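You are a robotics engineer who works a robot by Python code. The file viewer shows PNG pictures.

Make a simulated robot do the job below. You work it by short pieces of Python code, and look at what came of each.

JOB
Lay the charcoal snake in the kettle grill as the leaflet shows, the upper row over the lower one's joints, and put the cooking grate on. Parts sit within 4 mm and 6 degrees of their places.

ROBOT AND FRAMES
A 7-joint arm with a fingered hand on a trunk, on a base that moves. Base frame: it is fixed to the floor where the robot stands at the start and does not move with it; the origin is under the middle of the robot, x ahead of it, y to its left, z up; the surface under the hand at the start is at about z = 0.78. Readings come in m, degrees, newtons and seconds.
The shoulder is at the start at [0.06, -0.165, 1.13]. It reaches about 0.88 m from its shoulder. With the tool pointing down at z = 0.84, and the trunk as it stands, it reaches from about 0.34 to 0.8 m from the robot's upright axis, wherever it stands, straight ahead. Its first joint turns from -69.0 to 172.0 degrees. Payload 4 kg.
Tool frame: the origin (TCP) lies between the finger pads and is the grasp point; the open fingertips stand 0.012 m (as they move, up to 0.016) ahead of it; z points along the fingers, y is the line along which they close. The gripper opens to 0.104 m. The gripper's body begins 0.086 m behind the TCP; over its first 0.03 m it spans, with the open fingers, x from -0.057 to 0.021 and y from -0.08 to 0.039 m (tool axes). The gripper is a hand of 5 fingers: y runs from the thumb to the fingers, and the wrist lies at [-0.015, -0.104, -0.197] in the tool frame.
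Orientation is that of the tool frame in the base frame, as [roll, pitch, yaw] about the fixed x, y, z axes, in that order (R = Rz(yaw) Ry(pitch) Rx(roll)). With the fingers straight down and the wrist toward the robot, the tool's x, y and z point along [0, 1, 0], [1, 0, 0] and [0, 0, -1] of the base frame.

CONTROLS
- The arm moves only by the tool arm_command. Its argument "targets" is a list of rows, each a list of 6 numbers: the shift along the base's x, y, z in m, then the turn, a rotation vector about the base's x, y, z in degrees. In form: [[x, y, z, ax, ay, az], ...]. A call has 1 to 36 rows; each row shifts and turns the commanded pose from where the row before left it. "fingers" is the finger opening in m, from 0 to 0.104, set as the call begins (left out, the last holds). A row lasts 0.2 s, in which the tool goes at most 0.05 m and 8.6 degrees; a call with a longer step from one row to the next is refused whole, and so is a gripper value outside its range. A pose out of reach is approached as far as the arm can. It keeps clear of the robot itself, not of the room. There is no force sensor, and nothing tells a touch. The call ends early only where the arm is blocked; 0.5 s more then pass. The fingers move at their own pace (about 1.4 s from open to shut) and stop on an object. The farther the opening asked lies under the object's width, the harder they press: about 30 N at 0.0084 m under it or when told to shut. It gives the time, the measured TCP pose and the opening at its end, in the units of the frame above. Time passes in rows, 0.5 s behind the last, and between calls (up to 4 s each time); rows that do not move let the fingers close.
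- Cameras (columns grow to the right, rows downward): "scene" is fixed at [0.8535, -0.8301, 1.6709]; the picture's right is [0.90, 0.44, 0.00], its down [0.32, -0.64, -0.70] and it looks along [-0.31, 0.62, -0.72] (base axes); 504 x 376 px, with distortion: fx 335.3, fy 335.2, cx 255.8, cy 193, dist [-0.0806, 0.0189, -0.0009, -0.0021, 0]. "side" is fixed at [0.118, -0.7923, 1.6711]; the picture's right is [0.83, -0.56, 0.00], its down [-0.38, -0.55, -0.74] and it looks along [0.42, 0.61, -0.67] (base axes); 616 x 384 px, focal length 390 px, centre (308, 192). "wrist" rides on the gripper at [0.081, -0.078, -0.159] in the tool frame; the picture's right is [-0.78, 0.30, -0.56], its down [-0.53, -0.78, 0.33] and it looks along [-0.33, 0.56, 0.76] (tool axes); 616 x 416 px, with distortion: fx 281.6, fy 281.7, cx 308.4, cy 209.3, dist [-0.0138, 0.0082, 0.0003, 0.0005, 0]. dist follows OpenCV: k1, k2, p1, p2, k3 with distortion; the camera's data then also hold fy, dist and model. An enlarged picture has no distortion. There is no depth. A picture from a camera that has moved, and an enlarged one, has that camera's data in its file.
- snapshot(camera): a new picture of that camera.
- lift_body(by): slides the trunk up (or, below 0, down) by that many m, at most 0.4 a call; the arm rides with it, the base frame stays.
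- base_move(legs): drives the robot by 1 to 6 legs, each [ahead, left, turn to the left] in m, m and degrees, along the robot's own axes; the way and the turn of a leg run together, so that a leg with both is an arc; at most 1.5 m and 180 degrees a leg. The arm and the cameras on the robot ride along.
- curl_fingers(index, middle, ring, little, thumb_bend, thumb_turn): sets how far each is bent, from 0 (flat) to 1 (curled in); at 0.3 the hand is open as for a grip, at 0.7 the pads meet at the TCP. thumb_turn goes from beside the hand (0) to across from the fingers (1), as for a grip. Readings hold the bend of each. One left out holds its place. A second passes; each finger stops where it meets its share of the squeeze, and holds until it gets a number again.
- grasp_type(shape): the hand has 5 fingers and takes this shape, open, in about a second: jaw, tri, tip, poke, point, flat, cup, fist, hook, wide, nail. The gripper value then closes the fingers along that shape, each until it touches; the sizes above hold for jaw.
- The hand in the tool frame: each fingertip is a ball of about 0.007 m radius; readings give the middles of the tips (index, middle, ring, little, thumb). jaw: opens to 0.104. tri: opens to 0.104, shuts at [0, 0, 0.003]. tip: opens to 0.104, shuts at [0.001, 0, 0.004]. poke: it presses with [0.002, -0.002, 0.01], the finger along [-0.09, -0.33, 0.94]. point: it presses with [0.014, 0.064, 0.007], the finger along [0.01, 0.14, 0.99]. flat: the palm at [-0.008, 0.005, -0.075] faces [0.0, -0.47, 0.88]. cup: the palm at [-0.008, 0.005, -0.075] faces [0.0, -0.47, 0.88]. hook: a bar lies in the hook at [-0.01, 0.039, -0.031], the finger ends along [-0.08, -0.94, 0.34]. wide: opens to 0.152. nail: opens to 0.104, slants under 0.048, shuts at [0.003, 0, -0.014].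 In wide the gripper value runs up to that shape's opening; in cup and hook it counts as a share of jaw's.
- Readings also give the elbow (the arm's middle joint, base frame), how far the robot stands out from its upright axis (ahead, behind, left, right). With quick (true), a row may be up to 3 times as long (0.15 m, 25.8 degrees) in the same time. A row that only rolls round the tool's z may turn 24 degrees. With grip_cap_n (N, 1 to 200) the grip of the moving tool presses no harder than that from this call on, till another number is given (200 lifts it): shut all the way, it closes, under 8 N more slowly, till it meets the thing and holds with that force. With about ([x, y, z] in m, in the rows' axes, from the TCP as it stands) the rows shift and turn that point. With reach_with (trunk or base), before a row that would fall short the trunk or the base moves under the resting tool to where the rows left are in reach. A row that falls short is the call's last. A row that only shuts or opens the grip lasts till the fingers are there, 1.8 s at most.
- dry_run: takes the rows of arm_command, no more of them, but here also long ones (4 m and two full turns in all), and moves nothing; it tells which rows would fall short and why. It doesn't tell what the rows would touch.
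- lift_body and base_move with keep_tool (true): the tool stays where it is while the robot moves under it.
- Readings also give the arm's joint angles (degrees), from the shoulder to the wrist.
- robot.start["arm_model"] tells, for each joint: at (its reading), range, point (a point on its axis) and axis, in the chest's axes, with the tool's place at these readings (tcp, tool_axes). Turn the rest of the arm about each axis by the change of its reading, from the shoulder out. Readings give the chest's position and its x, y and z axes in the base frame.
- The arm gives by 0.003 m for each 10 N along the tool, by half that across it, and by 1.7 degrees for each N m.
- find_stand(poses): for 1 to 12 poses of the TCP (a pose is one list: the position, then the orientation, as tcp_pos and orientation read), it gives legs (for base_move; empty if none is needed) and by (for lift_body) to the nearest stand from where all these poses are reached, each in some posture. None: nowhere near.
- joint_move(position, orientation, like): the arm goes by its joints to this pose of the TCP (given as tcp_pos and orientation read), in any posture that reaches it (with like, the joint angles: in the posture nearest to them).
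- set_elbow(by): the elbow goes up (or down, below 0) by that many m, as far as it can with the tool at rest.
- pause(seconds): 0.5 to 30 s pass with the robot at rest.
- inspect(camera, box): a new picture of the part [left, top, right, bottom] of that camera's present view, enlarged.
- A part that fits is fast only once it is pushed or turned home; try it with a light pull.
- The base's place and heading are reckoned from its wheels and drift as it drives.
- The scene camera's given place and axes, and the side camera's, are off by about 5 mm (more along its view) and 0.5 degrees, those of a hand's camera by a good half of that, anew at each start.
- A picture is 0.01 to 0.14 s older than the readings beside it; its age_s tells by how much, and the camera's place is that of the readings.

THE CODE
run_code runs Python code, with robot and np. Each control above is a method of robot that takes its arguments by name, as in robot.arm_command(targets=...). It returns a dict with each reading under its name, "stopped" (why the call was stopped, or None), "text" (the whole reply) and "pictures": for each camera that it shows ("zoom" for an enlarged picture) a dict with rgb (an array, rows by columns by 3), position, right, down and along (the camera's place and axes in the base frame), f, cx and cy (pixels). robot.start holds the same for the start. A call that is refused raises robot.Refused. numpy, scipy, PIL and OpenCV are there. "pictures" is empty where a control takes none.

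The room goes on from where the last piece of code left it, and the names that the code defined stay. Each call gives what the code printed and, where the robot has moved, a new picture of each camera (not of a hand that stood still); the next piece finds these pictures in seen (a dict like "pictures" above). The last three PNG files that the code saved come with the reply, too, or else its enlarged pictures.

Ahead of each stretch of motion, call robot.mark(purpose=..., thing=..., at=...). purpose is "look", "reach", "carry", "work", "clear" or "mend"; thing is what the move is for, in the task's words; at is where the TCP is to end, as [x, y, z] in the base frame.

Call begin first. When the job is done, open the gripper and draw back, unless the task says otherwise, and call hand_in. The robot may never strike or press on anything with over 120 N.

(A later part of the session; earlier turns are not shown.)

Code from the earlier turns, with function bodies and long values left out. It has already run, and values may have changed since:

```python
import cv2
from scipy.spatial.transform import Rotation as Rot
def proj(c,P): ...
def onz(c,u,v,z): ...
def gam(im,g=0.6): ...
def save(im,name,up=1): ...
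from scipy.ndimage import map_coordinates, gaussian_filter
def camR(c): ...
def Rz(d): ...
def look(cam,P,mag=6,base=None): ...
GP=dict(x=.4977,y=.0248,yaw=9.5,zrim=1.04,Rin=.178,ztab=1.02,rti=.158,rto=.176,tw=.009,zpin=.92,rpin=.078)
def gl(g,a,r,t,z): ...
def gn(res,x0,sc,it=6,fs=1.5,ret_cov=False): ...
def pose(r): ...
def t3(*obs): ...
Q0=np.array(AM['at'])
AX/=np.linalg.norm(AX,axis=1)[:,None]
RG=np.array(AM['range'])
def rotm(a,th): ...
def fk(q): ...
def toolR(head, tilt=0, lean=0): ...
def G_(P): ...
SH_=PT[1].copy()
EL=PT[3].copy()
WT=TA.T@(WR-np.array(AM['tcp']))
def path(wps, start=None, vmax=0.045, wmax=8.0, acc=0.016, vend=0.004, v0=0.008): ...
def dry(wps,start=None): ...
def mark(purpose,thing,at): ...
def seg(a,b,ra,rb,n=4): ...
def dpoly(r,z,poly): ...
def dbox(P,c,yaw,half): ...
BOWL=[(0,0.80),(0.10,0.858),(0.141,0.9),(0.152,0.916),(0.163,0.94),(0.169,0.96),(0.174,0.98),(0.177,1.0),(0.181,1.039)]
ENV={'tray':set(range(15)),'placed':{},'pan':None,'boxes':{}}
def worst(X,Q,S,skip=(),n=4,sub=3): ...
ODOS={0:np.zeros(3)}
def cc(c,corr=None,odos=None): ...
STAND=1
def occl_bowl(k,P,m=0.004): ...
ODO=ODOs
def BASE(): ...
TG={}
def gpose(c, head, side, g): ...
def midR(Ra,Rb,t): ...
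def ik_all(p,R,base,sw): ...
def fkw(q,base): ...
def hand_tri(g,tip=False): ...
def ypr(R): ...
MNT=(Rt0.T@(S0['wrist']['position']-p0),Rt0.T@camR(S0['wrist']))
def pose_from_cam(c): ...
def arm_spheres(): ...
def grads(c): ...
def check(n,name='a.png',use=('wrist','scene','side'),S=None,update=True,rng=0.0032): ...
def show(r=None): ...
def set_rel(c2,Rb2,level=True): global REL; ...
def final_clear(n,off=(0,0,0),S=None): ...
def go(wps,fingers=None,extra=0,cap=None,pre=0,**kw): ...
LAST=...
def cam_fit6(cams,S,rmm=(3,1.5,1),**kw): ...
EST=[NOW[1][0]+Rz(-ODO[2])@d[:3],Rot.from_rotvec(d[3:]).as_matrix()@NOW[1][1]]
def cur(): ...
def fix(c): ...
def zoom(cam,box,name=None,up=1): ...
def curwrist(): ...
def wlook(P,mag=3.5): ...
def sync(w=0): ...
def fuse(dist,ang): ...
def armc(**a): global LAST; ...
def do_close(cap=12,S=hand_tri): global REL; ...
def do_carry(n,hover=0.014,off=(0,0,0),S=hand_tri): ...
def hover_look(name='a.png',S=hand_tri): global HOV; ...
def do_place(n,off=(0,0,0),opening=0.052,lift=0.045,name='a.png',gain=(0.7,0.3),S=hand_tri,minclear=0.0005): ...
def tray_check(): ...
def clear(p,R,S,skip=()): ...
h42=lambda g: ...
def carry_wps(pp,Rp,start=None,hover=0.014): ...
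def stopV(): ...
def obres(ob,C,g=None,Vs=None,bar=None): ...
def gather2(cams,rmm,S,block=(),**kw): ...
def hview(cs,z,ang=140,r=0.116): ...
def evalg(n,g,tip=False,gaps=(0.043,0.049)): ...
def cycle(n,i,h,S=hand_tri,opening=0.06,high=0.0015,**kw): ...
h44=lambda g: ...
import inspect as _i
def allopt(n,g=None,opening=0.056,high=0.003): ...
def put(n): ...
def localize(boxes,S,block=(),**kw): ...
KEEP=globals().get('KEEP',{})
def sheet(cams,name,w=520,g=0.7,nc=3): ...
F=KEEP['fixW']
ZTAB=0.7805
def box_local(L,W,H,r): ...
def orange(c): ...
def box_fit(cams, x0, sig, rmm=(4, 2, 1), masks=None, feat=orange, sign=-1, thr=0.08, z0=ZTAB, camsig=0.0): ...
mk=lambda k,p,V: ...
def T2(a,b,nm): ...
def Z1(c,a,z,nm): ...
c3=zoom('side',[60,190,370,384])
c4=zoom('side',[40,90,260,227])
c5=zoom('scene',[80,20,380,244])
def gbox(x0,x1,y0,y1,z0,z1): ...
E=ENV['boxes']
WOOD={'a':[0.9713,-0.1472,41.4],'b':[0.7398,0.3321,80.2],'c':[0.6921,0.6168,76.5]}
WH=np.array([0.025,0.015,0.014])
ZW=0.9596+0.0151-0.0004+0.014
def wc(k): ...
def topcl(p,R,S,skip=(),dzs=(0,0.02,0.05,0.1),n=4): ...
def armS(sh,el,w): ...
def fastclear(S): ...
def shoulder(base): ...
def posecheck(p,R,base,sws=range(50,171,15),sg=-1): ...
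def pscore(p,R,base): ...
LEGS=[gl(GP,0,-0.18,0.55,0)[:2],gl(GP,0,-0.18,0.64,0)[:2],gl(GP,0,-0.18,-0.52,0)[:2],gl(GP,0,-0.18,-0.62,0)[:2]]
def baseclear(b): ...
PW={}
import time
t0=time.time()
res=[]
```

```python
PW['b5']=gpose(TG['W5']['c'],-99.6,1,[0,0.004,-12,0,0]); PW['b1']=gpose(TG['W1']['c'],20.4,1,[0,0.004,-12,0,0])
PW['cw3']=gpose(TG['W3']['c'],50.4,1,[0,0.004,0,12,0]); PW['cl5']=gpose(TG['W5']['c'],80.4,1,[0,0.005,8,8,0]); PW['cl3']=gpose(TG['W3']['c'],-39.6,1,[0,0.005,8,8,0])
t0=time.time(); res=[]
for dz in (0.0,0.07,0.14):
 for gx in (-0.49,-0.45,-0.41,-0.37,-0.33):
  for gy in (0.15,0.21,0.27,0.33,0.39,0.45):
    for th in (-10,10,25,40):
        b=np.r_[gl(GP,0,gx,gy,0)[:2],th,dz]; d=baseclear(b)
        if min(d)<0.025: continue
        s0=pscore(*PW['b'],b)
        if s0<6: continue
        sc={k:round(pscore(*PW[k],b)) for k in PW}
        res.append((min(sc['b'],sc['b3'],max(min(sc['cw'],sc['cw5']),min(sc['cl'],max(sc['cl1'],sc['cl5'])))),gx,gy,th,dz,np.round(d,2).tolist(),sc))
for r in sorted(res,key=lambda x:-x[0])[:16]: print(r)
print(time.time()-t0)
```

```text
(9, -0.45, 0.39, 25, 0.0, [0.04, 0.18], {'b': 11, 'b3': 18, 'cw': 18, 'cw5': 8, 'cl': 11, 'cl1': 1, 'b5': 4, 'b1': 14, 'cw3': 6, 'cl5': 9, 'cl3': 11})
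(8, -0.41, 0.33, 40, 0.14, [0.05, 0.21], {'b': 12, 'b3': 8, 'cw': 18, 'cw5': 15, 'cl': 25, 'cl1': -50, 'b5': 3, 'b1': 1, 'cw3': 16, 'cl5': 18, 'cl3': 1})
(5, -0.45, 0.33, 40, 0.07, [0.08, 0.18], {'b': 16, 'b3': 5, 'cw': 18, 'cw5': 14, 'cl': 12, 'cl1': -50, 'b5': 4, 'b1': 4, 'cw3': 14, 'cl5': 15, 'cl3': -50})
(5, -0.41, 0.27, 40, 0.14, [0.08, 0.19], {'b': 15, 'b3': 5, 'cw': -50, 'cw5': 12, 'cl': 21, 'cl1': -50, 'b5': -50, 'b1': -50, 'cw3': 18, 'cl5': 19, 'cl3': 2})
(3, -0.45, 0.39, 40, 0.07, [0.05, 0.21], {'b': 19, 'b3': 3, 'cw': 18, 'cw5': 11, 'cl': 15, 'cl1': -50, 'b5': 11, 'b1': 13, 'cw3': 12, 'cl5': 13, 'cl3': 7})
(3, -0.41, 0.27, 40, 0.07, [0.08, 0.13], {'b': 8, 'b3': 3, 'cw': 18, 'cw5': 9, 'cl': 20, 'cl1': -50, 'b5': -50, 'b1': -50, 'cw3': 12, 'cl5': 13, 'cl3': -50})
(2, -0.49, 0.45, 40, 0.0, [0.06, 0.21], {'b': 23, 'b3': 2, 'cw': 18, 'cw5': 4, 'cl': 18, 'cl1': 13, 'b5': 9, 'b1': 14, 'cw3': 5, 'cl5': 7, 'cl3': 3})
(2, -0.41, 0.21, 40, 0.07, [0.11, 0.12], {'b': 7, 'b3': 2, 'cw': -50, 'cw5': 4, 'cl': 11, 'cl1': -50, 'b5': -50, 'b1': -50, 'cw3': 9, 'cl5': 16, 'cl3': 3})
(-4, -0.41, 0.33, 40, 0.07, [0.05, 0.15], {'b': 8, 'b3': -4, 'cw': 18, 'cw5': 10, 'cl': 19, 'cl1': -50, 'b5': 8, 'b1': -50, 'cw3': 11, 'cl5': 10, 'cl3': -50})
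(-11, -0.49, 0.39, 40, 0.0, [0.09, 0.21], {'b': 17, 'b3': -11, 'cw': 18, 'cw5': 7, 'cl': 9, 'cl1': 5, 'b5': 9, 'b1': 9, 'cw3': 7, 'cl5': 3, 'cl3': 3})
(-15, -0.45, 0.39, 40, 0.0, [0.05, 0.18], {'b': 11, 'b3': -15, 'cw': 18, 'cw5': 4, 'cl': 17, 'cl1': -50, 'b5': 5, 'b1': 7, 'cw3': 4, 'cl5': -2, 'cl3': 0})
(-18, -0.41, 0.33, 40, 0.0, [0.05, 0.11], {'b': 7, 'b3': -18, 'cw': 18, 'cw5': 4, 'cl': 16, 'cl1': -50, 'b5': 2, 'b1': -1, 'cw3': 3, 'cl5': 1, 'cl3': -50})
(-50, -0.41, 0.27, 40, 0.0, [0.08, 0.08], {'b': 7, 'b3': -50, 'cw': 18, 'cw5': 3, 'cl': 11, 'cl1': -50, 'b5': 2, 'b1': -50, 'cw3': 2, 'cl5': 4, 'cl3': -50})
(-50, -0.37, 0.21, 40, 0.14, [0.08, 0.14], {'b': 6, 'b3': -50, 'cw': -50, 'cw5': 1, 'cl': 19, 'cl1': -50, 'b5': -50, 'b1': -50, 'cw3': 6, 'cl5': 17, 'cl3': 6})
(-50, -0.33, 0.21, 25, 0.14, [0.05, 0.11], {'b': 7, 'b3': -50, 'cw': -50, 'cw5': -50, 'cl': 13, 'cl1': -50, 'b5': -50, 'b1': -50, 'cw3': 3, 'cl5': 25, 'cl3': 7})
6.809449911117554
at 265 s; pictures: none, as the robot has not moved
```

```python
def swivel(q):
    t,R,ps,ax=fk(np.array(q,float)); w=t+R@WT; 
    R3=np.eye(3)
    for i in range(3): R3=R3@rotm(AX[i],np.radians(q[i]-Q0[i]))
    el=SH_+R3@(EL-SH_); u=(w-SH_)/np.linalg.norm(w-SH_); dn=np.array([0,0,-1.]); dn-=u*(u@dn); dn/=np.linalg.norm(dn); rt=np.cross(dn,u); e=el-SH_
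    return np.degrees(np.arctan2(e@rt,e@dn))
logs=[[77.8,58.2,-90.0,92.9,97.0,-58.7,-67.8],[97.3,31.6,-92.7,98.1,84.3,-68.1,-4.1],[66.9,68.8,-83.4,99.3,117.7,-54.1,-83.1],[90.4,31.9,-85.7,89.1,109.8,-57.3,-47.1],[87.8,98.4,-108.3,117.3,71.4,-39.7,9.8],[105.3,9.4,-92.0,115.5,70.7,-84.7,85.6],[82.1,64.2,-97.3,98.8,67.8,-57.1,34.5],[105.2,2.7,-93.7,93.4,81.6,-92.8,97.9],[82.3,76.2,-99.3,112.3,68.3,-54.3,25.4],[108.3,0.6,-100.5,80.6,89.1,-96.2,114.7],[95.9,101.5,-114.2,110.0,75.6,-39.2,-13.8],[103.0,43.2,-94.1,123.3,66.2,-82.9,56.7],[79.4,81.4,-97.2,90.9,98.2,-41.7,-64.5],[77.4,57.8,-86.7,53.3,113.4,-73.8,-104.1],[71.2,44.4,-78.1,61.2,119.9,-72.0,-95.2],[90.8,23.5,-80.9,78.0,117.6,-69.5,-61.8],[89.1,21.6,-80.3,74.7,117.9,-72.8,-61.4],list(Q0)]
for q in logs:
    q=np.array(q); t,R,ps,ax=fk(q); sw=swivel(q); p,Rw,_=fkw(q,(0,0,0,0)); best=None
    # which swivel minimises the distance from mid-range?
    o_=[(np.sum(((qq-RG.mean(1))/(RG[:,1]-RG[:,0]))**2),s,np.sum(((qq-RG.mean(1))/(RG[:,1]-RG[:,0])*2)**4)) for s in range(40,150,2) for m,qq,e in ik_all(p,Rw,(0,0,0,0),s) if np.sign(qq[5])==np.sign(q[5])]
    print(q,'sw %.0f'%sw,'min2',min(o_)[1],'min4',min(o_,key=lambda x:x[2])[1])
```

```text
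[ 77.8  58.2 -90.   92.9  97.  -58.7 -67.8] sw 93 min2 70 min4 78
[ 97.3  31.6 -92.7  98.1  84.3 -68.1  -4.1] sw 94 min2 70 min4 84
[ 66.9  68.8 -83.4  99.3 117.7 -54.1 -83.1] sw 94 min2 72 min4 74
[ 90.4  31.9 -85.7  89.1 109.8 -57.3 -47.1] sw 87 min2 62 min4 70
[  87.8   98.4 -108.3  117.3   71.4  -39.7    9.8] sw 102 min2 66 min4 64
[105.3   9.4 -92.  115.5  70.7 -84.7  85.6] sw 102 min2 82 min4 106
[ 82.1  64.2 -97.3  98.8  67.8 -57.1  34.5] sw 97 min2 70 min4 82
[105.2   2.7 -93.7  93.4  81.6 -92.8  97.9] sw 103 min2 78 min4 108
[ 82.3  76.2 -99.3 112.3  68.3 -54.3  25.4] sw 99 min2 82 min4 86
[ 108.3    0.6 -100.5   80.6   89.1  -96.2  114.7] sw 110 min2 64 min4 108
[  95.9  101.5 -114.2  110.    75.6  -39.2  -13.8] sw 100 min2 62 min4 60
[103.   43.2 -94.1 123.3  66.2 -82.9  56.7] sw 96 min2 72 min4 92
[ 79.4  81.4 -97.2  90.9  98.2 -41.7 -64.5] sw 102 min2 84 min4 86
[  77.4   57.8  -86.7   53.3  113.4  -73.8 -104.1] sw 94 min2 54 min4 72
[ 71.2  44.4 -78.1  61.2 119.9 -72.  -95.2] sw 85 min2 52 min4 64
[ 90.8  23.5 -80.9  78.  117.6 -69.5 -61.8] sw 83 min2 58 min4 68
[ 89.1  21.6 -80.3  74.7 117.9 -72.8 -61.4] sw 82 min2 56 min4 68
[ 100.96   35.43  -65.05  108.22 -107.71  104.66 -114.16] sw 77 min2 90 min4 100
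at 265 s; pictures: none, as the robot has not moved
```

```python
def robust(p,R,base,sws=(90,105,120),sg=-1):
    o_=posecheck(p,R,base,sws,sg); v=[max([min(m,c*0.5) for s,m,c,q in o_ if s==sw],default=-50) for sw in sws]; return min(v)
def detail(p,R,base,sws=range(75,151,15),sg=-1): return ' '.join('%d:m%d(j%d),c%d'%(s,m,1+np.argmin(np.minimum(q-RG[:,0],RG[:,1]-q)),c) for s,m,c,q in posecheck(p,R,base,sws,sg))
t0=time.time(); res=[]
for dz in (0.0,0.05,0.10,0.15):
 for gx in (-0.50,-0.47,-0.44,-0.41):
  for gy in (0.27,0.33,0.39,0.45,0.51,0.57):
    for th in (0,10,20,30,40):
        b=np.r_[gl(GP,0,gx,gy,0)[:2],th,dz]; d=baseclear(b)
        if min(d)<0.025: continue
        for tl,ln in ((-12,0),(-25,0),(-25,8),(-15,8)):
            s0=robust(*gpose(wc('b'),-99.8,1,[0,0.004,tl,ln,0]),b,(100,120))
            if s0>3: res.append((round(s0),gx,gy,th,dz,tl,ln,round(d[0],3)))
res.sort(key=lambda x:-x[0]); print(len(res),time.time()-t0)
for r in res[:14]:
    b=np.r_[gl(GP,0,r[1],r[2],0)[:2],r[3],r[4]]; print(r,detail(*gpose(wc('b'),-99.8,1,[0,0.004,r[5],r[6],0]),b))
```

```text
73 4.309474229812622
(28, -0.5, 0.57, 30, 0.0, -25, 0, np.float64(0.033)) 75:m29(j6),c88 90:m30(j4),c85 105:m30(j7),c88 120:m28(j7),c97 135:m12(j3),c97
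(24, -0.5, 0.51, 30, 0.0, -25, 0, np.float64(0.053)) 75:m25(j6),c54 90:m28(j6),c51 105:m25(j7),c55 120:m23(j7),c67 135:m11(j3),c83
(23, -0.47, 0.51, 20, 0.0, -25, 8, np.float64(0.031)) 75:m23(j4),c78 90:m23(j4),c75 105:m23(j4),c78 120:m23(j4),c84 135:m12(j3),c94
(23, -0.5, 0.51, 40, 0.05, -25, 8, np.float64(0.036)) 75:m26(j6),c84 90:m27(j4),c83 105:m24(j7),c88 120:m22(j7),c97 135:m17(j3),c110 150:m0(j3),c113
(22, -0.47, 0.51, 20, 0.05, -25, 0, np.float64(0.031)) 75:m22(j4),c71 90:m22(j4),c72 105:m22(j4),c76 120:m22(j4),c84 135:m12(j3),c95
(22, -0.5, 0.51, 40, 0.1, -25, 0, np.float64(0.036)) 75:m22(j4),c94 90:m22(j4),c95 105:m22(j4),c97 120:m22(j4),c97 135:m20(j3),c97 150:m4(j3),c97
(21, -0.5, 0.51, 40, 0.0, -25, 8, np.float64(0.036)) 75:m19(j6),c55 90:m21(j6),c50 105:m23(j7),c55 120:m21(j7),c69 135:m11(j3),c89
(21, -0.5, 0.45, 40, 0.05, -25, 8, np.float64(0.066)) 75:m23(j4),c64 90:m23(j4),c64 105:m22(j7),c69 120:m21(j7),c77 135:m16(j3),c89 150:m0(j3),c102
(21, -0.47, 0.45, 40, 0.05, -15, 8, np.float64(0.04)) 75:m17(j6),c44 90:m19(j6),c45 105:m22(j6),c53 120:m26(j6),c66 135:m15(j3),c82
(21, -0.44, 0.39, 40, 0.15, -12, 0, np.float64(0.043)) 75:m20(j4),c49 90:m20(j4),c55 105:m20(j4),c64 120:m20(j4),c68 135:m18(j3),c68 150:m2(j3),c68
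(20, -0.5, 0.45, 40, 0.1, -25, 0, np.float64(0.066)) 75:m20(j4),c71 90:m20(j4),c73 105:m20(j4),c78 120:m19(j7),c86 135:m19(j3),c96 150:m3(j3),c97
(19, -0.5, 0.51, 30, 0.0, -25, 8, np.float64(0.053)) 75:m19(j4),c96 90:m19(j4),c94 105:m19(j4),c96 120:m19(j4),c101 135:m14(j3),c108
(19, -0.5, 0.57, 30, 0.0, -25, 8, np.float64(0.033)) 75:m19(j4),c113 90:m19(j4),c113 105:m19(j4),c113 120:m19(j4),c113 135:m14(j3),c113
(19, -0.47, 0.51, 20, 0.0, -25, 0, np.float64(0.031)) 75:m23(j6),c38 90:m26(j6),c35 105:m23(j7),c41 120:m21(j7),c54 135:m10(j3),c73
at 265 s; pictures: none, as the robot has not moved
```

```python
def wpose(c,h,tl,ln,dz=0.004): return gpose(c,h,1,[0,dz,tl,ln,0])
HL={'W1':20.4,'W3':-39.6,'W5':-99.6}
res=[]
for dz in (0.0,0.04,0.08):
 for gx in (-0.52,-0.495,-0.47):
  for gy in (0.42,0.46,0.50,0.54):
    for th in (10,20,30,40):
        b=np.r_[gl(GP,0,gx,gy,0)[:2],th,dz]; d=baseclear(b)
        if min(d)<0.03: continue
        for tl,ln in ((-18,0),(-25,0),(-25,8),(-15,8)):
            s0=robust(*wpose(wc('b'),-99.8,tl,ln),b,(95,115))
            if s0<10: continue
            sp={n:round(robust(*wpose(TG[n]['c'],HL[n],tl,ln),b,(95,115))) for n in HL}
            sc_={'cw':round(robust(*wpose(wc('c'),-13.5,0,10),b,(95,115))),'cw2':round(robust(*wpose(wc('c'),-13.5,-10,10),b,(95,115))),'cl':round(robust(*wpose(wc('c'),76.5,10,8),b,(95,115)))}
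            res.append((round(min(s0,max(sp.values()),max(sc_.values()))),gx,gy,th,dz,tl,ln,round(d[0],3),round(s0),sp,sc_))
res.sort(key=lambda x:-x[0])
for r in res[:20]: print(r)
```

```text
(-50, -0.52, 0.42, 40, 0.0, -25, 0, np.float64(0.098), 12, {'W1': -50, 'W3': -50, 'W5': -50}, {'cw': 21, 'cw2': 28, 'cl': 18})
(-50, -0.52, 0.46, 40, 0.0, -25, 0, np.float64(0.078), 17, {'W1': -50, 'W3': -50, 'W5': -50}, {'cw': 21, 'cw2': 28, 'cl': 17})
(-50, -0.52, 0.46, 40, 0.0, -25, 8, np.float64(0.078), 20, {'W1': -50, 'W3': -50, 'W5': -50}, {'cw': 21, 'cw2': 28, 'cl': 17})
(-50, -0.52, 0.5, 40, 0.0, -18, 0, np.float64(0.058), 14, {'W1': -50, 'W3': -50, 'W5': -50}, {'cw': 21, 'cw2': 28, 'cl': 15})
(-50, -0.52, 0.5, 40, 0.0, -25, 0, np.float64(0.058), 24, {'W1': -50, 'W3': -50, 'W5': -50}, {'cw': 21, 'cw2': 28, 'cl': 15})
(-50, -0.52, 0.5, 40, 0.0, -25, 8, np.float64(0.058), 23, {'W1': -50, 'W3': -50, 'W5': -50}, {'cw': 21, 'cw2': 28, 'cl': 15})
(-50, -0.52, 0.54, 40, 0.0, -25, 0, np.float64(0.038), 27, {'W1': -50, 'W3': -50, 'W5': -50}, {'cw': 21, 'cw2': 28, 'cl': 13})
(-50, -0.52, 0.54, 40, 0.0, -25, 8, np.float64(0.038), 23, {'W1': -50, 'W3': -50, 'W5': -50}, {'cw': 21, 'cw2': 28, 'cl': 13})
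(-50, -0.495, 0.46, 30, 0.0, -18, 0, np.float64(0.065), 16, {'W1': -50, 'W3': -50, 'W5': -50}, {'cw': 21, 'cw2': 28, 'cl': 18})
(-50, -0.495, 0.46, 30, 0.0, -25, 0, np.float64(0.065), 11, {'W1': -50, 'W3': -50, 'W5': -50}, {'cw': 21, 'cw2': 28, 'cl': 18})
(-50, -0.495, 0.46, 30, 0.0, -25, 8, np.float64(0.065), 20, {'W1': -50, 'W3': -50, 'W5': -50}, {'cw': 21, 'cw2': 28, 'cl': 18})
(-50, -0.495, 0.46, 40, 0.0, -25, 8, np.float64(0.056), 11, {'W1': -50, 'W3': -50, 'W5': -50}, {'cw': 21, 'cw2': 22, 'cl': 5})
(-50, -0.495, 0.46, 40, 0.0, -15, 8, np.float64(0.056), 18, {'W1': -50, 'W3': -50, 'W5': -50}, {'cw': 21, 'cw2': 22, 'cl': 5})
(-50, -0.495, 0.5, 30, 0.0, -18, 0, np.float64(0.051), 19, {'W1': -50, 'W3': -50, 'W5': -50}, {'cw': 21, 'cw2': 28, 'cl': 17})
(-50, -0.495, 0.5, 30, 0.0, -25, 0, np.float64(0.051), 19, {'W1': -50, 'W3': -50, 'W5': -50}, {'cw': 21, 'cw2': 28, 'cl': 17})
(-50, -0.495, 0.5, 30, 0.0, -25, 8, np.float64(0.051), 24, {'W1': -50, 'W3': -50, 'W5': -50}, {'cw': 21, 'cw2': 28, 'cl': 17})
(-50, -0.495, 0.5, 40, 0.0, -18, 0, np.float64(0.037), 17, {'W1': -50, 'W3': -50, 'W5': -50}, {'cw': 21, 'cw2': 25, 'cl': 12})
(-50, -0.495, 0.5, 40, 0.0, -25, 8, np.float64(0.037), 19, {'W1': -50, 'W3': -50, 'W5': -50}, {'cw': 21, 'cw2': 25, 'cl': 12})
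(-50, -0.495, 0.5, 40, 0.0, -15, 8, np.float64(0.037), 21, {'W1': -50, 'W3': -50, 'W5': -50}, {'cw': 21, 'cw2': 25, 'cl': 12})
(-50, -0.495, 0.54, 30, 0.0, -18, 0, np.float64(0.038), 18, {'W1': -50, 'W3': -50, 'W5': -50}, {'cw': 21, 'cw2': 28, 'cl': 14})
at 265 s; pictures: none, as the robot has not moved
```

```python
def detail2(p,R,base,sws=(80,95,110,125),sg=-1):
    s=''
    for sw in sws:
        for m,q,e in ik_all(p,R,base,sw):
            if np.sign(q[5])==sg: s+=' %d:m%d(j%d=%d),c%d'%(sw,m,1+np.argmin(np.minimum(q-RG[:,0],RG[:,1]-q)),q[np.argmin(np.minimum(q-RG[:,0],RG[:,1]-q))],fastclear(armS(shoulder(base),e,p+R@WT))*1000)
    return s
for gb in ((-0.495,0.5,30,0),(-0.495,0.5,30,0.08),(-0.47,0.42,30,0.08)):
    b=np.r_[gl(GP,0,gb[0],gb[1],0)[:2],gb[2],gb[3]]; print(gb,baseclear(b))
    for n,h,tl,ln in (('W1',20.4,-25,0),('W3',-39.6,-25,0),('W3',-39.6,-15,0),('W5',-99.6,-25,0),('W5',-9.6,0,10),('W5',-9.6,-10,10),('W3',50.4,0,10),('W1',20.4,10,8),('W3',-39.6,10,8),('W5',80.4,10,8)):
        print('  ',n,h,tl,ln,detail2(*wpose(TG[n]['c'],h,tl,ln),b))
```

```text
(-0.495, 0.5, 30, 0) (np.float64(0.05148205611328511), np.float64(0.19674365695981258))
   W1 20.4 -25 0  80:m-16(j1=-82),c67 95:m-37(j1=-103),c83 110:m-57(j1=-123),c92 125:m-48(j1=218),c97
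   W3 -39.6 -25 0  80:m-11(j1=-77),c66 95:m-44(j1=-110),c86 110:m-54(j1=224),c97 125:m-36(j1=206),c97
   W3 -39.6 -15 0  80:m-11(j1=-77),c66 95:m-52(j1=-118),c101 110:m-45(j1=215),c106 125:m-29(j1=199),c106
   W5 -99.6 -25 0  80:m15(j6=-99),c32 95:m-31(j1=201),c79 110:m-15(j3=162),c97 125:m-12(j3=159),c97
   W5 -9.6 0 10  80:m-13(j1=-79),c62 95:m-47(j1=-113),c93 110:m-51(j1=221),c117 125:m-33(j1=203),c129
   W5 -9.6 -10 10  80:m-14(j1=-80),c64 95:m-44(j1=-110),c89 110:m-55(j1=225),c107 125:m-36(j1=206),c119
   W3 50.4 0 10  80:m-13(j1=-79),c56 95:m-51(j1=-117),c88 110:m-45(j1=215),c117 125:m-27(j1=197),c136
   W1 20.4 10 8  80:m-16(j1=-82),c84 95:m-37(j1=-103),c85 110:m-56(j1=-122),c85 125:m-50(j1=220),c85
   W3 -39.6 10 8  80:m15(j6=-99),c30 95:m-31(j1=201),c85 110:m-17(j3=164),c85 125:m-14(j3=161),c85
   W5 80.4 10 8 
(-0.495, 0.5, 30, 0.08) (np.float64(0.05148205611328511), np.float64(0.2454633393989966))
   W1 20.4 -25 0  80:m-3(j1=-69),c76 95:m-24(j1=-90),c89 110:m-47(j1=-113),c97 125:m-54(j1=224),c97
   W3 -39.6 -25 0  80:m5(j1=-60),c79 95:m-25(j1=-91),c95 110:m-59(j1=-125),c97 125:m-37(j1=207),c97
   W3 -39.6 -15 0  80:m9(j1=-56),c90 95:m-30(j1=-96),c106 110:m-54(j1=224),c106 125:m-28(j1=198),c106
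   W5 -99.6 -25 0  80:m20(j6=-94),c66 95:m-21(j1=-87),c97 110:m-13(j3=160),c97 125:m-14(j3=161),c97
   W5 -9.6 0 10  80:m6(j1=-59),c85 95:m-24(j1=-90),c111 110:m-59(j1=-125),c126 125:m-37(j1=207),c139
   W5 -9.6 -10 10  80:m5(j1=-60),c83 95:m-22(j1=-88),c103 110:m-54(j1=-120),c116 125:m-42(j1=212),c128
   W3 50.4 0 10  80:m11(j1=-54),c81 95:m-24(j1=-90),c112 110:m-60(j1=230),c134 125:m-31(j1=201),c146
   W1 20.4 10 8  80:m-5(j1=-71),c85 95:m-26(j1=-92),c85 110:m-48(j1=-114),c85 125:m-54(j1=224),c85
   W3 -39.6 10 8  80:m20(j6=-94),c66 95:m-47(j1=-113),c85 110:m-15(j3=162),c85 125:m-16(j3=163),c85
   W5 80.4 10 8 
(-0.47, 0.42, 30, 0.08) (np.float64(0.05482187664822225), np.float64(0.24537689452436828))
   W1 20.4 -25 0  80:m-4(j1=-70),c75 95:m-25(j1=-91),c89 110:m-48(j1=-114),c97 125:m-53(j1=223),c97
   W3 -39.6 -25 0  80:m7(j1=-58),c77 95:m-26(j1=-92),c97 110:m-60(j1=230),c97 125:m-33(j1=203),c97
   W3 -39.6 -15 0  80:m13(j1=-52),c77 95:m-32(j1=-98),c106 110:m-47(j1=217),c106 125:m-23(j1=193),c106
   W5 -99.6 -25 0  80:m9(j6=-105),c47 95:m-31(j1=-97),c97 110:m-14(j3=161),c97 125:m-16(j3=163),c97
   W5 -9.6 0 10  80:m4(j1=-61),c82 95:m-26(j1=-92),c112 110:m-58(j1=-124),c129 125:m-38(j1=208),c144
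   W5 -9.6 -10 10  80:m2(j1=-63),c80 95:m-24(j1=-90),c101 110:m-53(j1=-119),c117 125:m-44(j1=214),c128
   W3 50.4 0 10  80:m6(j1=-59),c77 95:m-26(j1=-92),c113 110:m-61(j1=-127),c135 125:m-35(j1=205),c150
   W1 20.4 10 8  80:m-4(j1=-70),c85 95:m-27(j1=-93),c85 110:m-51(j1=-117),c85 125:m-50(j1=220),c85
   W3 -39.6 10 8  80:m9(j6=-105),c35 95:m12(j3=-134),c85 110:m-31(j3=-178),c85 125:m-27(j3=174),c85
   W5 80.4 10 8  80:m31(j1=-34),c71 95:m-20(j1=-86),c86 110:m-38(j1=208),c86 125:m-12(j1=182),c86
at 265 s; pictures: none, as the robot has not moved
```

```python
src=_i.getsource(ik_all).replace("if not -90<qa[1]<90: continue","if not (15<qa[0]<185): continue"); exec(src); IK_SRC=src
for gb in ((-0.495,0.5,30,0),(-0.495,0.5,30,0.08),(-0.47,0.42,30,0.08)):
    b=np.r_[gl(GP,0,gb[0],gb[1],0)[:2],gb[2],gb[3]]; print(gb,baseclear(b))
    print('   b',detail2(*wpose(wc('b'),-99.8,-22,3),b)); print('   cw',detail2(*wpose(wc('c'),-13.5,-5,10),b)); print('   cl',detail2(*wpose(wc('c'),76.5,10,8),b))
    for n,h,tl,ln in (('W1',20.4,-22,3),('W3',-39.6,-22,3),('W5',-99.6,-22,3),('W5',-9.6,-5,10),('W3',50.4,-5,10),('W1',20.4,10,8),('W3',-39.6,10,8),('W5',80.4,10,8)):
        print('  ',n,h,tl,ln,detail2(*wpose(TG[n]['c'],h,tl,ln),b))
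```

```text
(-0.495, 0.5, 30, 0) (np.float64(0.05148205611328511), np.float64(0.19674365695981258))
   b  80:m24(j6=-90),c65 95:m25(j4=27),c65 110:m25(j4=27),c70 125:m23(j3=-123),c79
   cw  80:m46(j6=-68),c48 95:m49(j2=26),c48 110:m34(j3=-112),c48 125:m18(j3=-128),c48
   cl  80:m40(j4=42),c44 95:m40(j4=42),c45 110:m23(j5=140),c57 125:m1(j5=162),c77
   W1 20.4 -22 3  80:m25(j2=121),c67 95:m24(j2=122),c81 110:m20(j5=143),c89 125:m0(j5=164),c91
   W3 -39.6 -22 3  80:m35(j4=108),c65 95:m35(j4=108),c84 110:m30(j2=116),c91 125:m22(j2=124),c91
   W5 -99.6 -22 3  95:m-27(j3=174),c72 110:m-22(j3=169),c91 125:m-16(j3=163),c91
   W5 -9.6 -5 10  80:m40(j2=106),c64 95:m38(j2=108),c92 110:m34(j2=112),c113 125:m28(j2=118),c125
   W3 50.4 -5 10  80:m40(j5=123),c53 95:m26(j5=137),c83 110:m10(j5=153),c111
   W1 20.4 10 8  80:m19(j4=124),c84 95:m19(j2=127),c85 110:m14(j2=132),c85 125:m9(j2=137),c85
   W3 -39.6 10 8  80:m5(j3=-141),c30 95:m24(j6=-90),c85 125:m-14(j3=161),c85
   W5 80.4 10 8 
(-0.495, 0.5, 30, 0.08) (np.float64(0.05148205611328511), np.float64(0.2454633393989966))
   b 
   cw  80:m44(j4=46),c48 95:m44(j4=46),c48 110:m35(j3=-111),c48 125:m19(j3=-127),c48
   cl  80:m23(j4=25),c97 95:m23(j4=25),c100 110:m12(j5=151),c107 125:m-6(j5=170),c118
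   W1 20.4 -22 3  80:m23(j2=123),c76 95:m25(j2=121),c86 110:m25(j5=138),c91 125:m2(j5=161),c91
   W3 -39.6 -22 3  80:m30(j3=-116),c77 95:m35(j4=108),c91 110:m35(j4=108),c91 125:m31(j2=115),c91
   W5 -99.6 -22 3  80:m-26(j3=-173),c60 95:m-1(j3=-148),c91 110:m-26(j3=173),c91 125:m-21(j3=168),c91
   W5 -9.6 -5 10  80:m33(j3=-113),c85 95:m40(j2=106),c108 110:m39(j2=107),c122 125:m36(j2=110),c135
   W3 50.4 -5 10  80:m22(j3=-124),c78 95:m28(j5=135),c107 110:m12(j5=151),c135 125:m-6(j5=170),c141
   W1 20.4 10 8  80:m18(j2=128),c85 95:m19(j4=124),c85 110:m19(j4=124),c85 125:m18(j2=128),c85
   W3 -39.6 10 8  80:m-13(j3=-160),c66 95:m28(j6=-86),c85 110:m-15(j3=162),c85 125:m-16(j3=163),c85
   W5 80.4 10 8 
(-0.47, 0.42, 30, 0.08) (np.float64(0.05482187664822225), np.float64(0.24537689452436828))
   b  80:m14(j4=16),c61 95:m14(j4=16),c63 110:m14(j4=16),c67 125:m14(j4=16),c73
   cw  80:m34(j2=11),c48 95:m34(j2=11),c48 110:m32(j2=9),c48 125:m18(j3=-128),c48
   cl  80:m32(j4=34),c34 95:m32(j4=34),c42 110:m22(j5=141),c57 125:m0(j5=164),c75
   W1 20.4 -22 3  80:m19(j2=127),c75 95:m21(j2=125),c86 110:m22(j2=124),c91 125:m11(j5=152),c91
   W3 -39.6 -22 3  80:m21(j4=122),c75 95:m21(j4=122),c91 110:m21(j4=122),c91 125:m21(j4=122),c91
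   W5 -99.6 -22 3  80:m-26(j3=-173),c41 95:m14(j6=-100),c91 110:m-25(j3=172),c91 125:m-21(j3=168),c91
   W5 -9.6 -5 10  80:m32(j2=114),c81 95:m35(j2=111),c108 110:m34(j2=112),c124 125:m30(j2=116),c137
   W3 50.4 -5 10  80:m28(j3=-118),c74 95:m36(j5=127),c111 110:m18(j5=145),c136 125:m-3(j5=167),c141
   W1 20.4 10 8  80:m4(j4=139),c85 95:m4(j4=139),c85 110:m4(j4=139),c85 125:m4(j4=139),c85
   W3 -39.6 10 8  95:m12(j3=-134),c85 110:m-31(j3=-178),c85 125:m-27(j3=174),c85
   W5 80.4 10 8  80:m8(j3=-138),c71 95:m25(j5=138),c86 110:m10(j5=153),c86 125:m-12(j1=182),c86
at 265 s; pictures: none, as the robot has not moved
```

```python
def ortho1(cams,cen,yaw,z,half,res):
    u=np.arange(-half,half,res)+res/2; gx,gy=np.meshgrid(-u,-u,indexing='ij'); P=np.c_[gx.ravel(),gy.ravel(),np.zeros(gx.size)]@Rz(yaw).T+[cen[0],cen[1],z]; out=np.zeros((len(u),len(u),3),np.uint8)
    for cm in cams:
        k=cc(cm); uv=proj(k,P); ok=(((P-k['position'])@camR(k))[:,2]>0.03); H,W=cm['rgb'].shape[:2]; ok&=(uv[:,0]>1)&(uv[:,0]<W-1)&(uv[:,1]>1)&(uv[:,1]<H-1)
        im=cv2.remap(cm['rgb'],(uv[:,0]-.5).reshape(gx.shape).astype('f'),(uv[:,1]-.5).reshape(gx.shape).astype('f'),cv2.INTER_LINEAR); m=ok.reshape(gx.shape); out[m]=im[m]
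    return out
a_=ortho1(KEEP['U1b'][:2],(0.495,0.45),10.36,0.784,0.2,0.0006); b_=ortho1([KEEP['U2b'][j] for j in (0,4,1)],(0.495,0.45),10.36,0.784,0.2,0.0006)
gs=[look('scene',[0.55,0.47,0.785],6),look('side',[0.43,0.47,0.785],6)]
c_=ortho1(gs[:1],(0.495,0.45),10.36,0.784,0.2,0.0006); d_=ortho1(gs[1:],(0.495,0.45),10.36,0.784,0.2,0.0006)
save(gam(np.vstack([np.hstack([a_,b_]),np.hstack([c_,d_])]),0.7),'a.png')
```

```text
at 265 s; pictures: a.png
```

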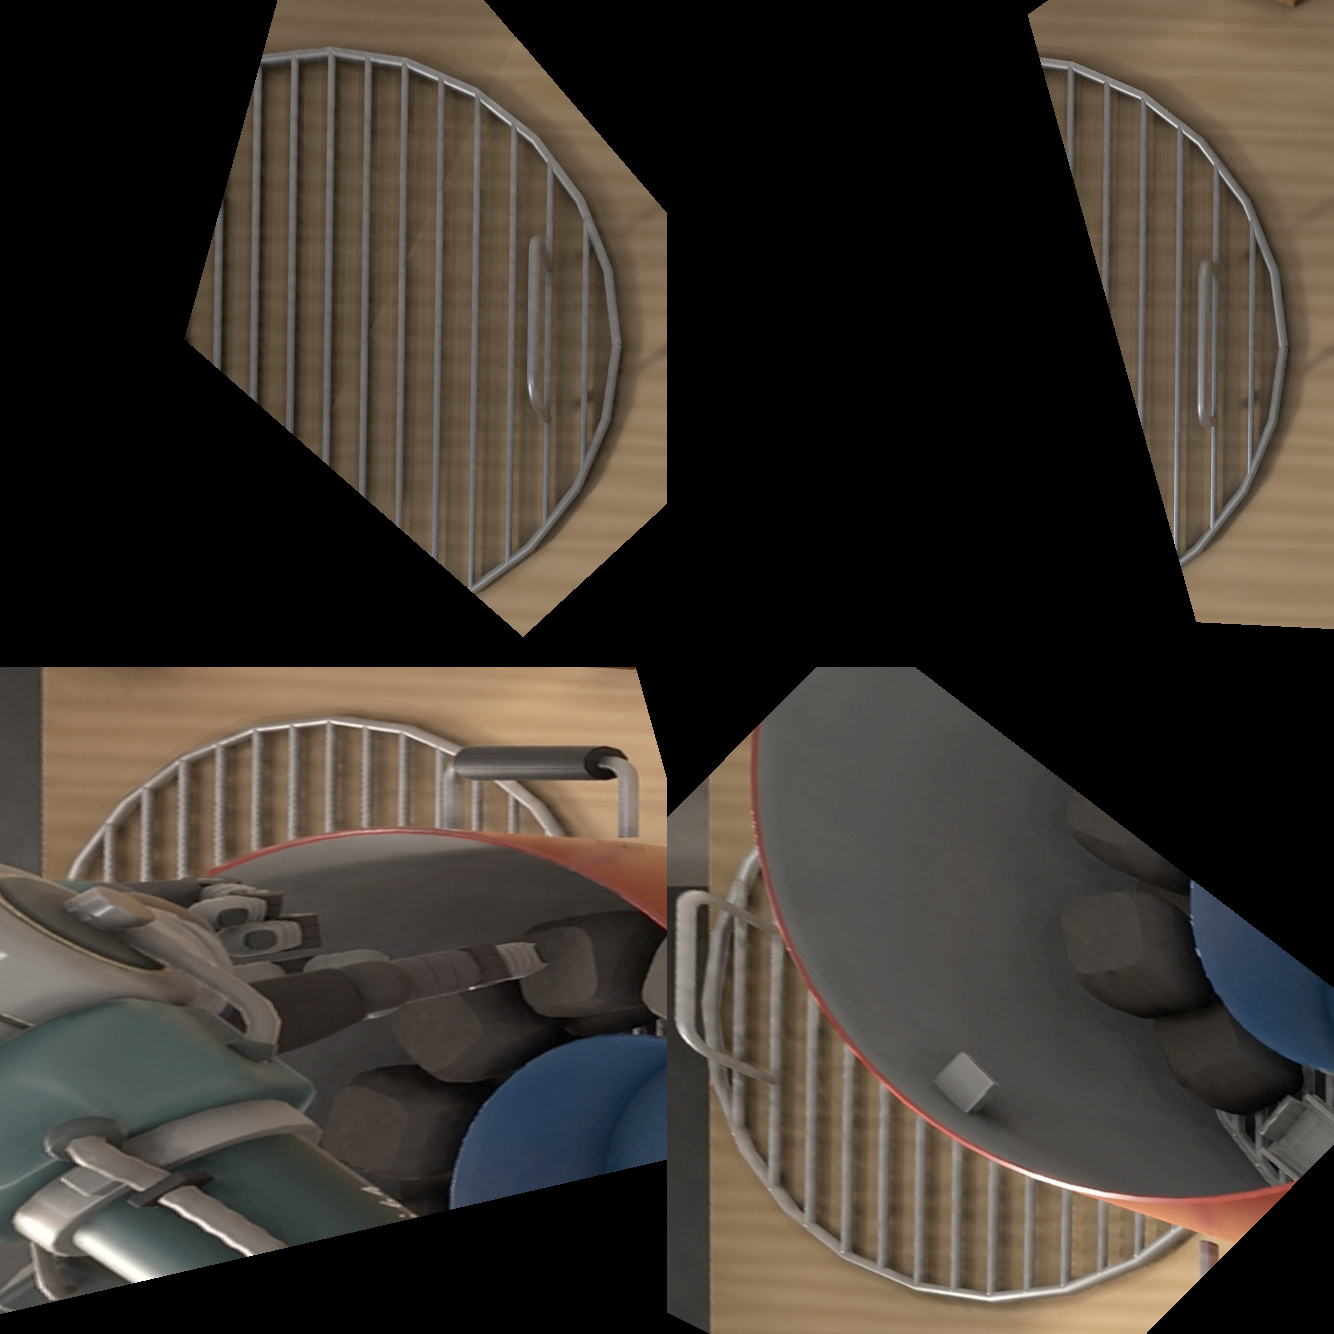

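```python
GS=dict(R=0.1735,pitch=0.022,zb=0.0,rr=0.003,rb=0.002,hh=0.035,hl=0.045)
def grate_pts(gs=GS,step=0.012):
    P=[];T=[];Rd=[];K=[]
    v=np.array([[np.cos(a),np.sin(a),0] for a in np.radians(np.arange(25)*15)])*gs['R']
    for i in range(24):
        for t in (0.3,0.5,0.7): P.append(v[i]+t*(v[i+1]-v[i])); T.append((v[i+1]-v[i])/np.linalg.norm(v[i+1]-v[i])); Rd.append(gs['rr']); K.append(0)
    for j in range(-7,8):
        L=np.sqrt(0.1735**2-(j*0.022)**2)-0.012
        for x in np.arange(-L,L,step):
            if abs(j) in (5,6,7) and abs(x)<0.06: continue
            P.append([x,j*gs['pitch'],gs['zb']]); T.append([1,0,0]); Rd.append(gs['rb']); K.append(1)
    for s in (1,-1):
        for x in np.arange(-0.03,0.031,0.006): P.append([x,s*6*gs['pitch'],gs['hh']]); T.append([1,0,0]); Rd.append(0.003); K.append(2)
    return np.array(P),np.array(T),np.array(Rd),np.array(K)
def grayness(c):
    if '_gy' not in c:
        f=gaussian_filter(c['rgb'].astype(float),(0.8,0.8,0))+8; c['_gy']=np.log(f[...,2]/f[...,0])
    return c['_gy']
def wire_obs(cm,P,T,Rd,rmm,ok=None,feat=grayness,thr=0.08):
    k=cc(cm); dep=((P-k['position'])@camR(k))[:,2]; good=dep>0.05; uv=proj(k,P); t=proj(k,P+0.001*T)-uv; t/=np.linalg.norm(t,axis=1)[:,None]+1e-9; n=np.c_[t[:,1],-t[:,0]]; ppm=k['f']/np.maximum(dep,0.05); g=feat(cm); H,W=g.shape
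    m=(rmm/1000+2.2*Rd)*ppm+2; good&=(uv[:,0]>m)&(uv[:,0]<W-m)&(uv[:,1]>m)&(uv[:,1]<H-m)
    if ok is not None: good&=ok
    idx=np.where(good)[0]
    if len(idx)==0: return idx,np.zeros((0,2)),np.zeros((0,2))
    off=np.linspace(-rmm,rmm,41)/1000; kk=np.array([-1.9,-1.35,-0.65,0,0.65,1.35,1.9]); wt=np.array([-.2,-.3,.35,.3,.35,-.3,-.2])
    d=(off[None,:,None]+kk[None,None,:]*Rd[idx,None,None])*ppm[idx,None,None]; S=uv[idx,None,None,:]+d[...,None]*n[idx,None,None,:]
    v=map_coordinates(g,[S[...,1]-.5,S[...,0]-.5],order=1); sc=v@wt; j=sc.argmax(1); r=np.arange(len(j)); vv=v[r,j]
    good=(j>0)&(j<40)&(np.minimum(vv[:,2:5].mean(1)-vv[:,:2].mean(1),vv[:,2:5].mean(1)-vv[:,5:].mean(1))>thr)
    return idx[good],(uv[idx]+n[idx]*(off[j]*ppm[idx])[:,None])[good],n[idx][good]
def fit_grate(cams,c,R,sig,rmm=(5,2.5,1.5),shape=(),vis=None,camsig=0,thr=0.08,feat=grayness):
    gs=dict(GS); n=len(cams); x0=np.r_[np.zeros(6),[gs[s] for s in shape],np.zeros(2*n)]; x=x0.copy(); sg=np.r_[sig[:3],np.radians(sig[3:]),[0.003]*len(shape),[max(camsig,1e-6)]*(2*n)]; ns=6+len(shape)
    def model(x):
        g2=dict(gs); g2.update(zip(shape,x[6:ns])); P,T,Rd,K=grate_pts(g2); RR=Rot.from_rotvec(x[3:6]).as_matrix()@R; return P@RR.T+c+x[:3],T@RR.T,Rd,K,RR
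    for r_ in rmm:
        P,T,Rd,K,RR=model(x); ob=[]
        for j,cm in enumerate(cams):
            k=cc(cm); ok=vis(k,P) if vis else ~occl_bowl(k,P,0.004); i,q,nn=wire_obs(cm,P,T,Rd,r_,ok,feat,thr)
            if len(i)>3: ob.append((j,k,i,q,nn,k['f']/((P[i]-k['position'])@camR(k))[:,2]))
        def res(x):
            P=model(x)[0]; return np.concatenate([(np.sum((proj(k,P[i])-q)*nn,1)/ppm+nn@x[ns+2*j:ns+2*j+2])/0.0006 for j,k,i,q,nn,ppm in ob]+[(x-x0)/sg])
        s=gn(res,x,[1e-3]*3+[0.01]*3+[1e-3]*(len(x)-6),4,0.5); x=s.x
    P,T,Rd,K,RR=model(x); print('grate',(c+x[:3]).round(4),ypr(RR).round(2),dict(zip(shape,x[6:ns].round(4))),'n',[len(o_[2]) for o_ in ob],'med mm',(0.6*np.median(np.abs(s.fun[:-len(x)]))).round(2),(x[ns:]*1000).round(1) if camsig else '')
    return c+x[:3],RR,dict(zip(shape,x[6:ns]))
gc=KEEP['U1b'][:3]+KEEP['U1_grate'][:3]+[KEEP['U2b'][j] for j in (0,1,2,4)]+[KEEP['U2'][j] for j in (0,1,2,4)]+[KEEP['U3'][0],F['b'][0],F['c'][0],gs[1]]
CG,RG_,shp=fit_grate(gc,np.array([0.4915,0.4535,0.784]),Rz(9.7),(.01,.01,.003,.05,.05,3),shape=('R','pitch','zb','hh'),camsig=0.0005)
```

```text
grate [0.4893 0.4524 0.7833] [ 9.6  0.  -0.1] {'R': np.float64(0.173), 'pitch': np.float64(0.022), 'zb': np.float64(0.0011), 'hh': np.float64(0.0376)} n [163, 101, 32, 148, 87, 31, 33, 38, 25, 18, 29, 31, 23, 15, 8, 37, 60, 83] med mm 0.12 [ 0.8  0.   0.7 -0.1  0.2  0.2  0.1  0.1  0.1  0.3 -0.1  0.3 -0.5  0.8 -0.1  0.4 -0.   0.1  0.1  0.3 -0.1 -0.1 -0.1 -0.  -0.  -0.1 -0.2  0.  -0.6  0.2  0.5
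  0.2  0.5  0.3  0.4  0.5]
at 265 s; pictures: none, as the robot has not moved
```

```python
GS.update(R=0.173,zb=0.0011,hh=0.0376)
E['grate']=((CG[0],CG[1],0.7835),9.6,[0.165,0.165,0.003])
for s in (1,-1): E['gh%d'%s]=(CG+RG_@[0,s*0.132,0.019],9.6,[0.049,0.003,0.022])
def rel_pose(p,R,b0,b1):
    Z=Rz(b1[2]-b0[2]); return Z@(p-[b0[0],b0[1],0])+[b1[0],b1[1],b1[3]-b0[3]],Z@R
def arc_leg(b0,b1):
    th=np.radians(b1[2]-b0[2]); d=(Rz(-b0[2])@np.r_[np.array(b1[:2])-np.array(b0[:2]),0]); k=1 if abs(th)<1e-6 else (th/2)/np.sin(th/2)
    return (Rz(-np.degrees(th)/2)@d*k)[:2].tolist()+[b1[2]-b0[2]]
def arc_pts(b0,leg,n=12):
    out=[]
    for t in np.linspace(0,1,n):
        th=np.radians(leg[2]*t); k=1 if abs(th)<1e-6 else np.sin(th/2)/(th/2); d=Rz(b0[2]+np.degrees(th)/2)@np.r_[leg[0]*t*k,leg[1]*t*k,0]; out.append(np.array([b0[0]+d[0],b0[1]+d[1],b0[2]+leg[2]*t,b0[3]]))
    return out
def wview(p,R,pts):
    k=dict(seen['wrist']); k.pop('corrected',None); k['position']=p+R@MNT[0]; k['_R']=R@MNT[1]; k['right'],k['down'],k['along']=k['_R'].T; return {n:proj(k,np.array(P))[0].round().astype(int).tolist() for n,P in pts.items()}
b0=np.array(BASE()); bL=np.r_[gl(GP,0,-0.495,0.5,0)[:2],30,b0[3]]; leg=arc_leg(b0,bL); print(b0,bL,leg,LAST['robot x, y, heading'])
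print([np.round(baseclear(b),3).tolist() for b in arc_pts(b0,leg)])
for pt,h in (([0.56,-0.06,1.10],10),([0.56,-0.06,1.10],-10),([0.58,-0.03,1.10],20)):
    R=toolR(h,-2,8); pL,RL=rel_pose(np.array(pt),R,b0,bL); print(pt,h,pL.round(3),wview(pL,RL,dict(c=wc('c'),b=wc('b'),g=CG,bowl=[GP['x'],GP['y'],1.04])),detail2(np.array(pt),R,b0))
    print('   ',min(min(clear(*rel_pose(np.array(pt),R,b0,b),hand_tri(0.045)).values()) for b in arc_pts(b0,leg)),[round(posecheck(*rel_pose(np.array(pt),R,b0,b),b,[95])[0][2]) for b in arc_pts(b0,leg)])
```

```text
[ 0.0527  0.0022 -0.0339 -0.0013] [-0.0815  0.4368 30.     -0.0013] [-0.017493199257273932, 0.45983685659666107, np.float64(30.033894303855988)] [0.045, -0.0011, -0.0]
[[0.279, 0.101], [0.23, 0.104], [0.182, 0.103], [0.137, 0.1], [0.095, 0.111], [0.061, 0.114], [0.039, 0.129], [0.035, 0.152], [0.043, 0.183], [0.048, 0.189], [0.051, 0.193], [0.051, 0.196]]
[0.56, -0.06, 1.1] 10 [0.389 0.637 1.1  ] {'c': [328, 268], 'b': [407, 381], 'g': [292, 409], 'bowl': [1162, 1713]}  80:m23(j4=120),c171 95:m23(j4=120),c186 110:m23(j4=120),c192 125:m17(j3=-129),c192
    0.049389178844163356 [187, 170, 142, 125, 115, 106, 104, 107, 111, 120, 116, 124]
[0.56, -0.06, 1.1] -10 [0.389 0.637 1.1  ] {'c': [302, 227], 'b': [391, 303], 'g': [304, 360], 'bowl': [663, 593]}  80:m8(j6=-106),c158 95:m20(j6=-94),c183 110:m24(j4=119),c196 125:m24(j4=119),c199
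    0.04651434750910514 [183, 160, 134, 118, 105, 100, 100, 106, 111, 117, 119, 136]
[0.58, -0.03, 1.1] 20 [0.391 0.673 1.1  ] {'c': [343, 309], 'b': [417, 452], 'g': [287, 464], 'bowl': [10224, 23947]}  80:m29(j4=114),c168 95:m29(j4=114),c184 110:m29(j4=114),c194 125:m19(j3=-127),c194
    0.04584344537674894 [185, 165, 138, 122, 110, 102, 101, 106, 110, 117, 115, 127]
at 265 s; pictures: none, as the robot has not moved
```

```python
bL=np.r_[gl(GP,0,-0.498,0.5,0)[:2],30,b0[3]]; leg=arc_leg(b0,bL)
for pt,h in (([0.62,-0.10,1.10],-10),([0.62,-0.14,1.10],-10),([0.62,-0.12,1.09],-20),([0.60,-0.16,1.09],0),([0.62,-0.08,1.09],-25)):
    R=toolR(h,-3,8); pL,RL=rel_pose(np.array(pt),R,b0,bL); print(pt,h,pL.round(3),wview(pL,RL,dict(c=wc('c'),b=wc('b'),g=CG,gl=CG+[0,0.15,0],bowl=[GP['x'],GP['y'],1.04])),detail2(np.array(pt),R,b0))
    print('   ',min((min(clear(*rel_pose(np.array(pt),R,b0,b),hand_tri(0.045)).items(),key=lambda x:x[1]) for b in arc_pts(b0,leg)),key=lambda x:x[1]))
```

```text
[0.62, -0.1, 1.1] -10 [0.458 0.632 1.1  ] {'c': [286, 244], 'b': [386, 325], 'g': [284, 398], 'gl': [218, 330], 'bowl': [729, 730]}  80:m19(j6=-95),c168 95:m30(j6=-84),c184 110:m33(j4=110),c193 125:m18(j3=-128),c193
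    ('bowl', 0.048326498173314365)
[0.62, -0.14, 1.1] -10 [0.478 0.597 1.1  ] {'c': [268, 238], 'b': [372, 321], 'g': [261, 395], 'gl': [192, 325], 'bowl': [716, 744]}  80:m22(j6=-92),c176 95:m32(j4=111),c188 110:m29(j3=-117),c189 125:m11(j3=-135),c189
    ('bowl', 0.04528142878131902)
[0.62, -0.12, 1.09] -20 [0.468 0.614 1.09 ] {'c': [265, 226], 'b': [373, 290], 'g': [283, 377], 'gl': [206, 324], 'bowl': [658, 553]}  80:m12(j6=-102),c158 95:m23(j6=-91),c175 110:m33(j4=110),c184 125:m18(j3=-128),c184
    ('bowl', 0.03558066795032588)
[0.6, -0.16, 1.09] 0 [0.47 0.57 1.09] {'c': [278, 236], 'b': [375, 340], 'g': [246, 391], 'gl': [190, 306], 'bowl': [884, 1138]}  80:m28(j4=115),c180 95:m28(j4=115),c183 110:m20(j3=-126),c183 125:m2(j3=-144),c183
    ('bowl', 0.04310515191377804)
[0.62, -0.08, 1.09] -25 [0.448 0.649 1.09 ] {'c': [275, 223], 'b': [379, 276], 'g': [306, 364], 'gl': [231, 321], 'bowl': [638, 480]}  80:m5(j6=-109),c139 95:m16(j6=-98),c174 110:m27(j6=-87),c189 125:m25(j3=-121),c199
    ('bowl', 0.035242001019473876)
at 265 s; pictures: none, as the robot has not moved
```

```python
def drive(b1,**kw):
    global LAST,STAND,ODO
    b=np.array(BASE()); leg=[round(float(v),4) for v in arc_leg(b,b1)]; LAST=robot.base_move(legs=[leg],**kw); show(); resync(True); print('leg',leg,'now',np.round(BASE(),4),LAST['robot x, y, heading'],'t',LAST['clock'])
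def resync(new=False):
    global STAND
    c=robot.snapshot(camera='wrist')['pictures']['wrist']; pc,Rc=pose_from_cam(c); pr,Rr=pose(LAST); EST[0]=(pc+pr)/2; EST[1]=Rot.from_matrix([Rc,Rr]).mean().as_matrix()
    if new: STAND+=1; ODOS[STAND]=np.array(ODO)
p,R=cur(); pt=np.array([0.61,-0.14,1.10]); Rt=toolR(-5,-3,8)
wp=[(p+[-0.012,-0.005,0.075],midR(R,Rt,0.1),0.04),(pt,Rt)]; X,Q=path(wp); w=worst(X,Q,hand_tri(0.046)); d=dry(wp).split('\n')[0]; print(len(X),w,d)
if d.startswith('every') and w[0][1]>8:
    mark('reach','wood chunk',wc('c')); go(wp,fingers=0.043)
    print(swivel(LAST['joint angles']))
    Sa=arm_spheres(); pp,RR=cur(); 
    print([round(fastclear(np.c_[rel_pose(pp,RR,b0,b)[0]+Sa[:,:3]@rel_pose(pp,RR,b0,b)[1].T,Sa[:,3]])*1000) for b in arc_pts(b0,leg)])
```

```text
19 [('bowl', 22.6, np.float64(0.0)), ('U4', 29.7, np.float64(0.0)), ('tab', 30.1, np.float64(0.0)), ('U3', 32.9, np.float64(0.0))] every row is in reach
t 269.2 q [119.3, 52.2, -98.2, 113.0, 72.3, -76.0, 69.3] elb [0.3075, -0.4215, 1.2369]
95.8300580930867
[183, 162, 142, 127, 120, 110, 105, 105, 111, 117, 115, 119]
at 269 s; pictures: scene, wrist, side
```

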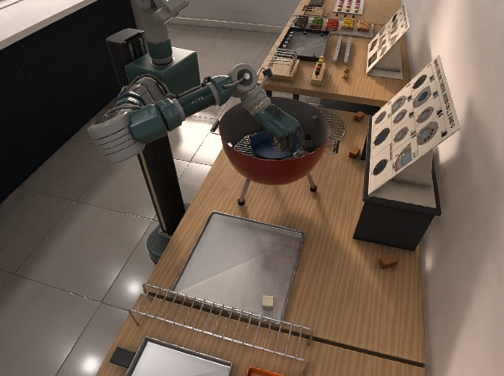

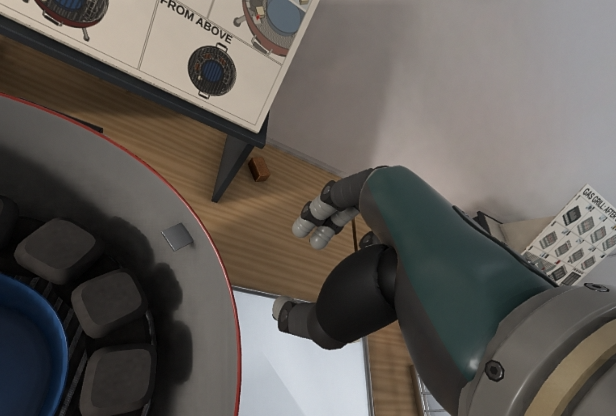

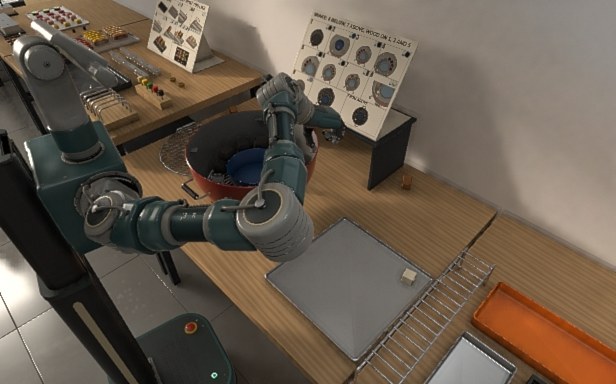

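```python
KEEP['T1']=[zoom('wrist',[160,35,263,105]),zoom('wrist',[210,130,313,200]),zoom('wrist',[215,0,335,81])]
save(np.hstack([cv2.resize(gam(KEEP['T1'][0]['rgb'],0.6)[20:400,120:500],None,fx=2.2,fy=2.2,interpolation=cv2.INTER_CUBIC),cv2.resize(gam(KEEP['T1'][2]['rgb'],0.6)[0:380,110:490],None,fx=2.2,fy=2.2,interpolation=cv2.INTER_CUBIC)[:, :700]]),'a.png')
mark('reach','wood chunk',wc('c')); drive(bL)
```

```text
leg [-0.0187, 0.461, 30.0339] now [-0.0827  0.4294 30.1362 -0.0019] [-0.0874, 0.4272, 30.4] t 272.4
at 272 s; pictures: scene, wrist, side, a.png
```

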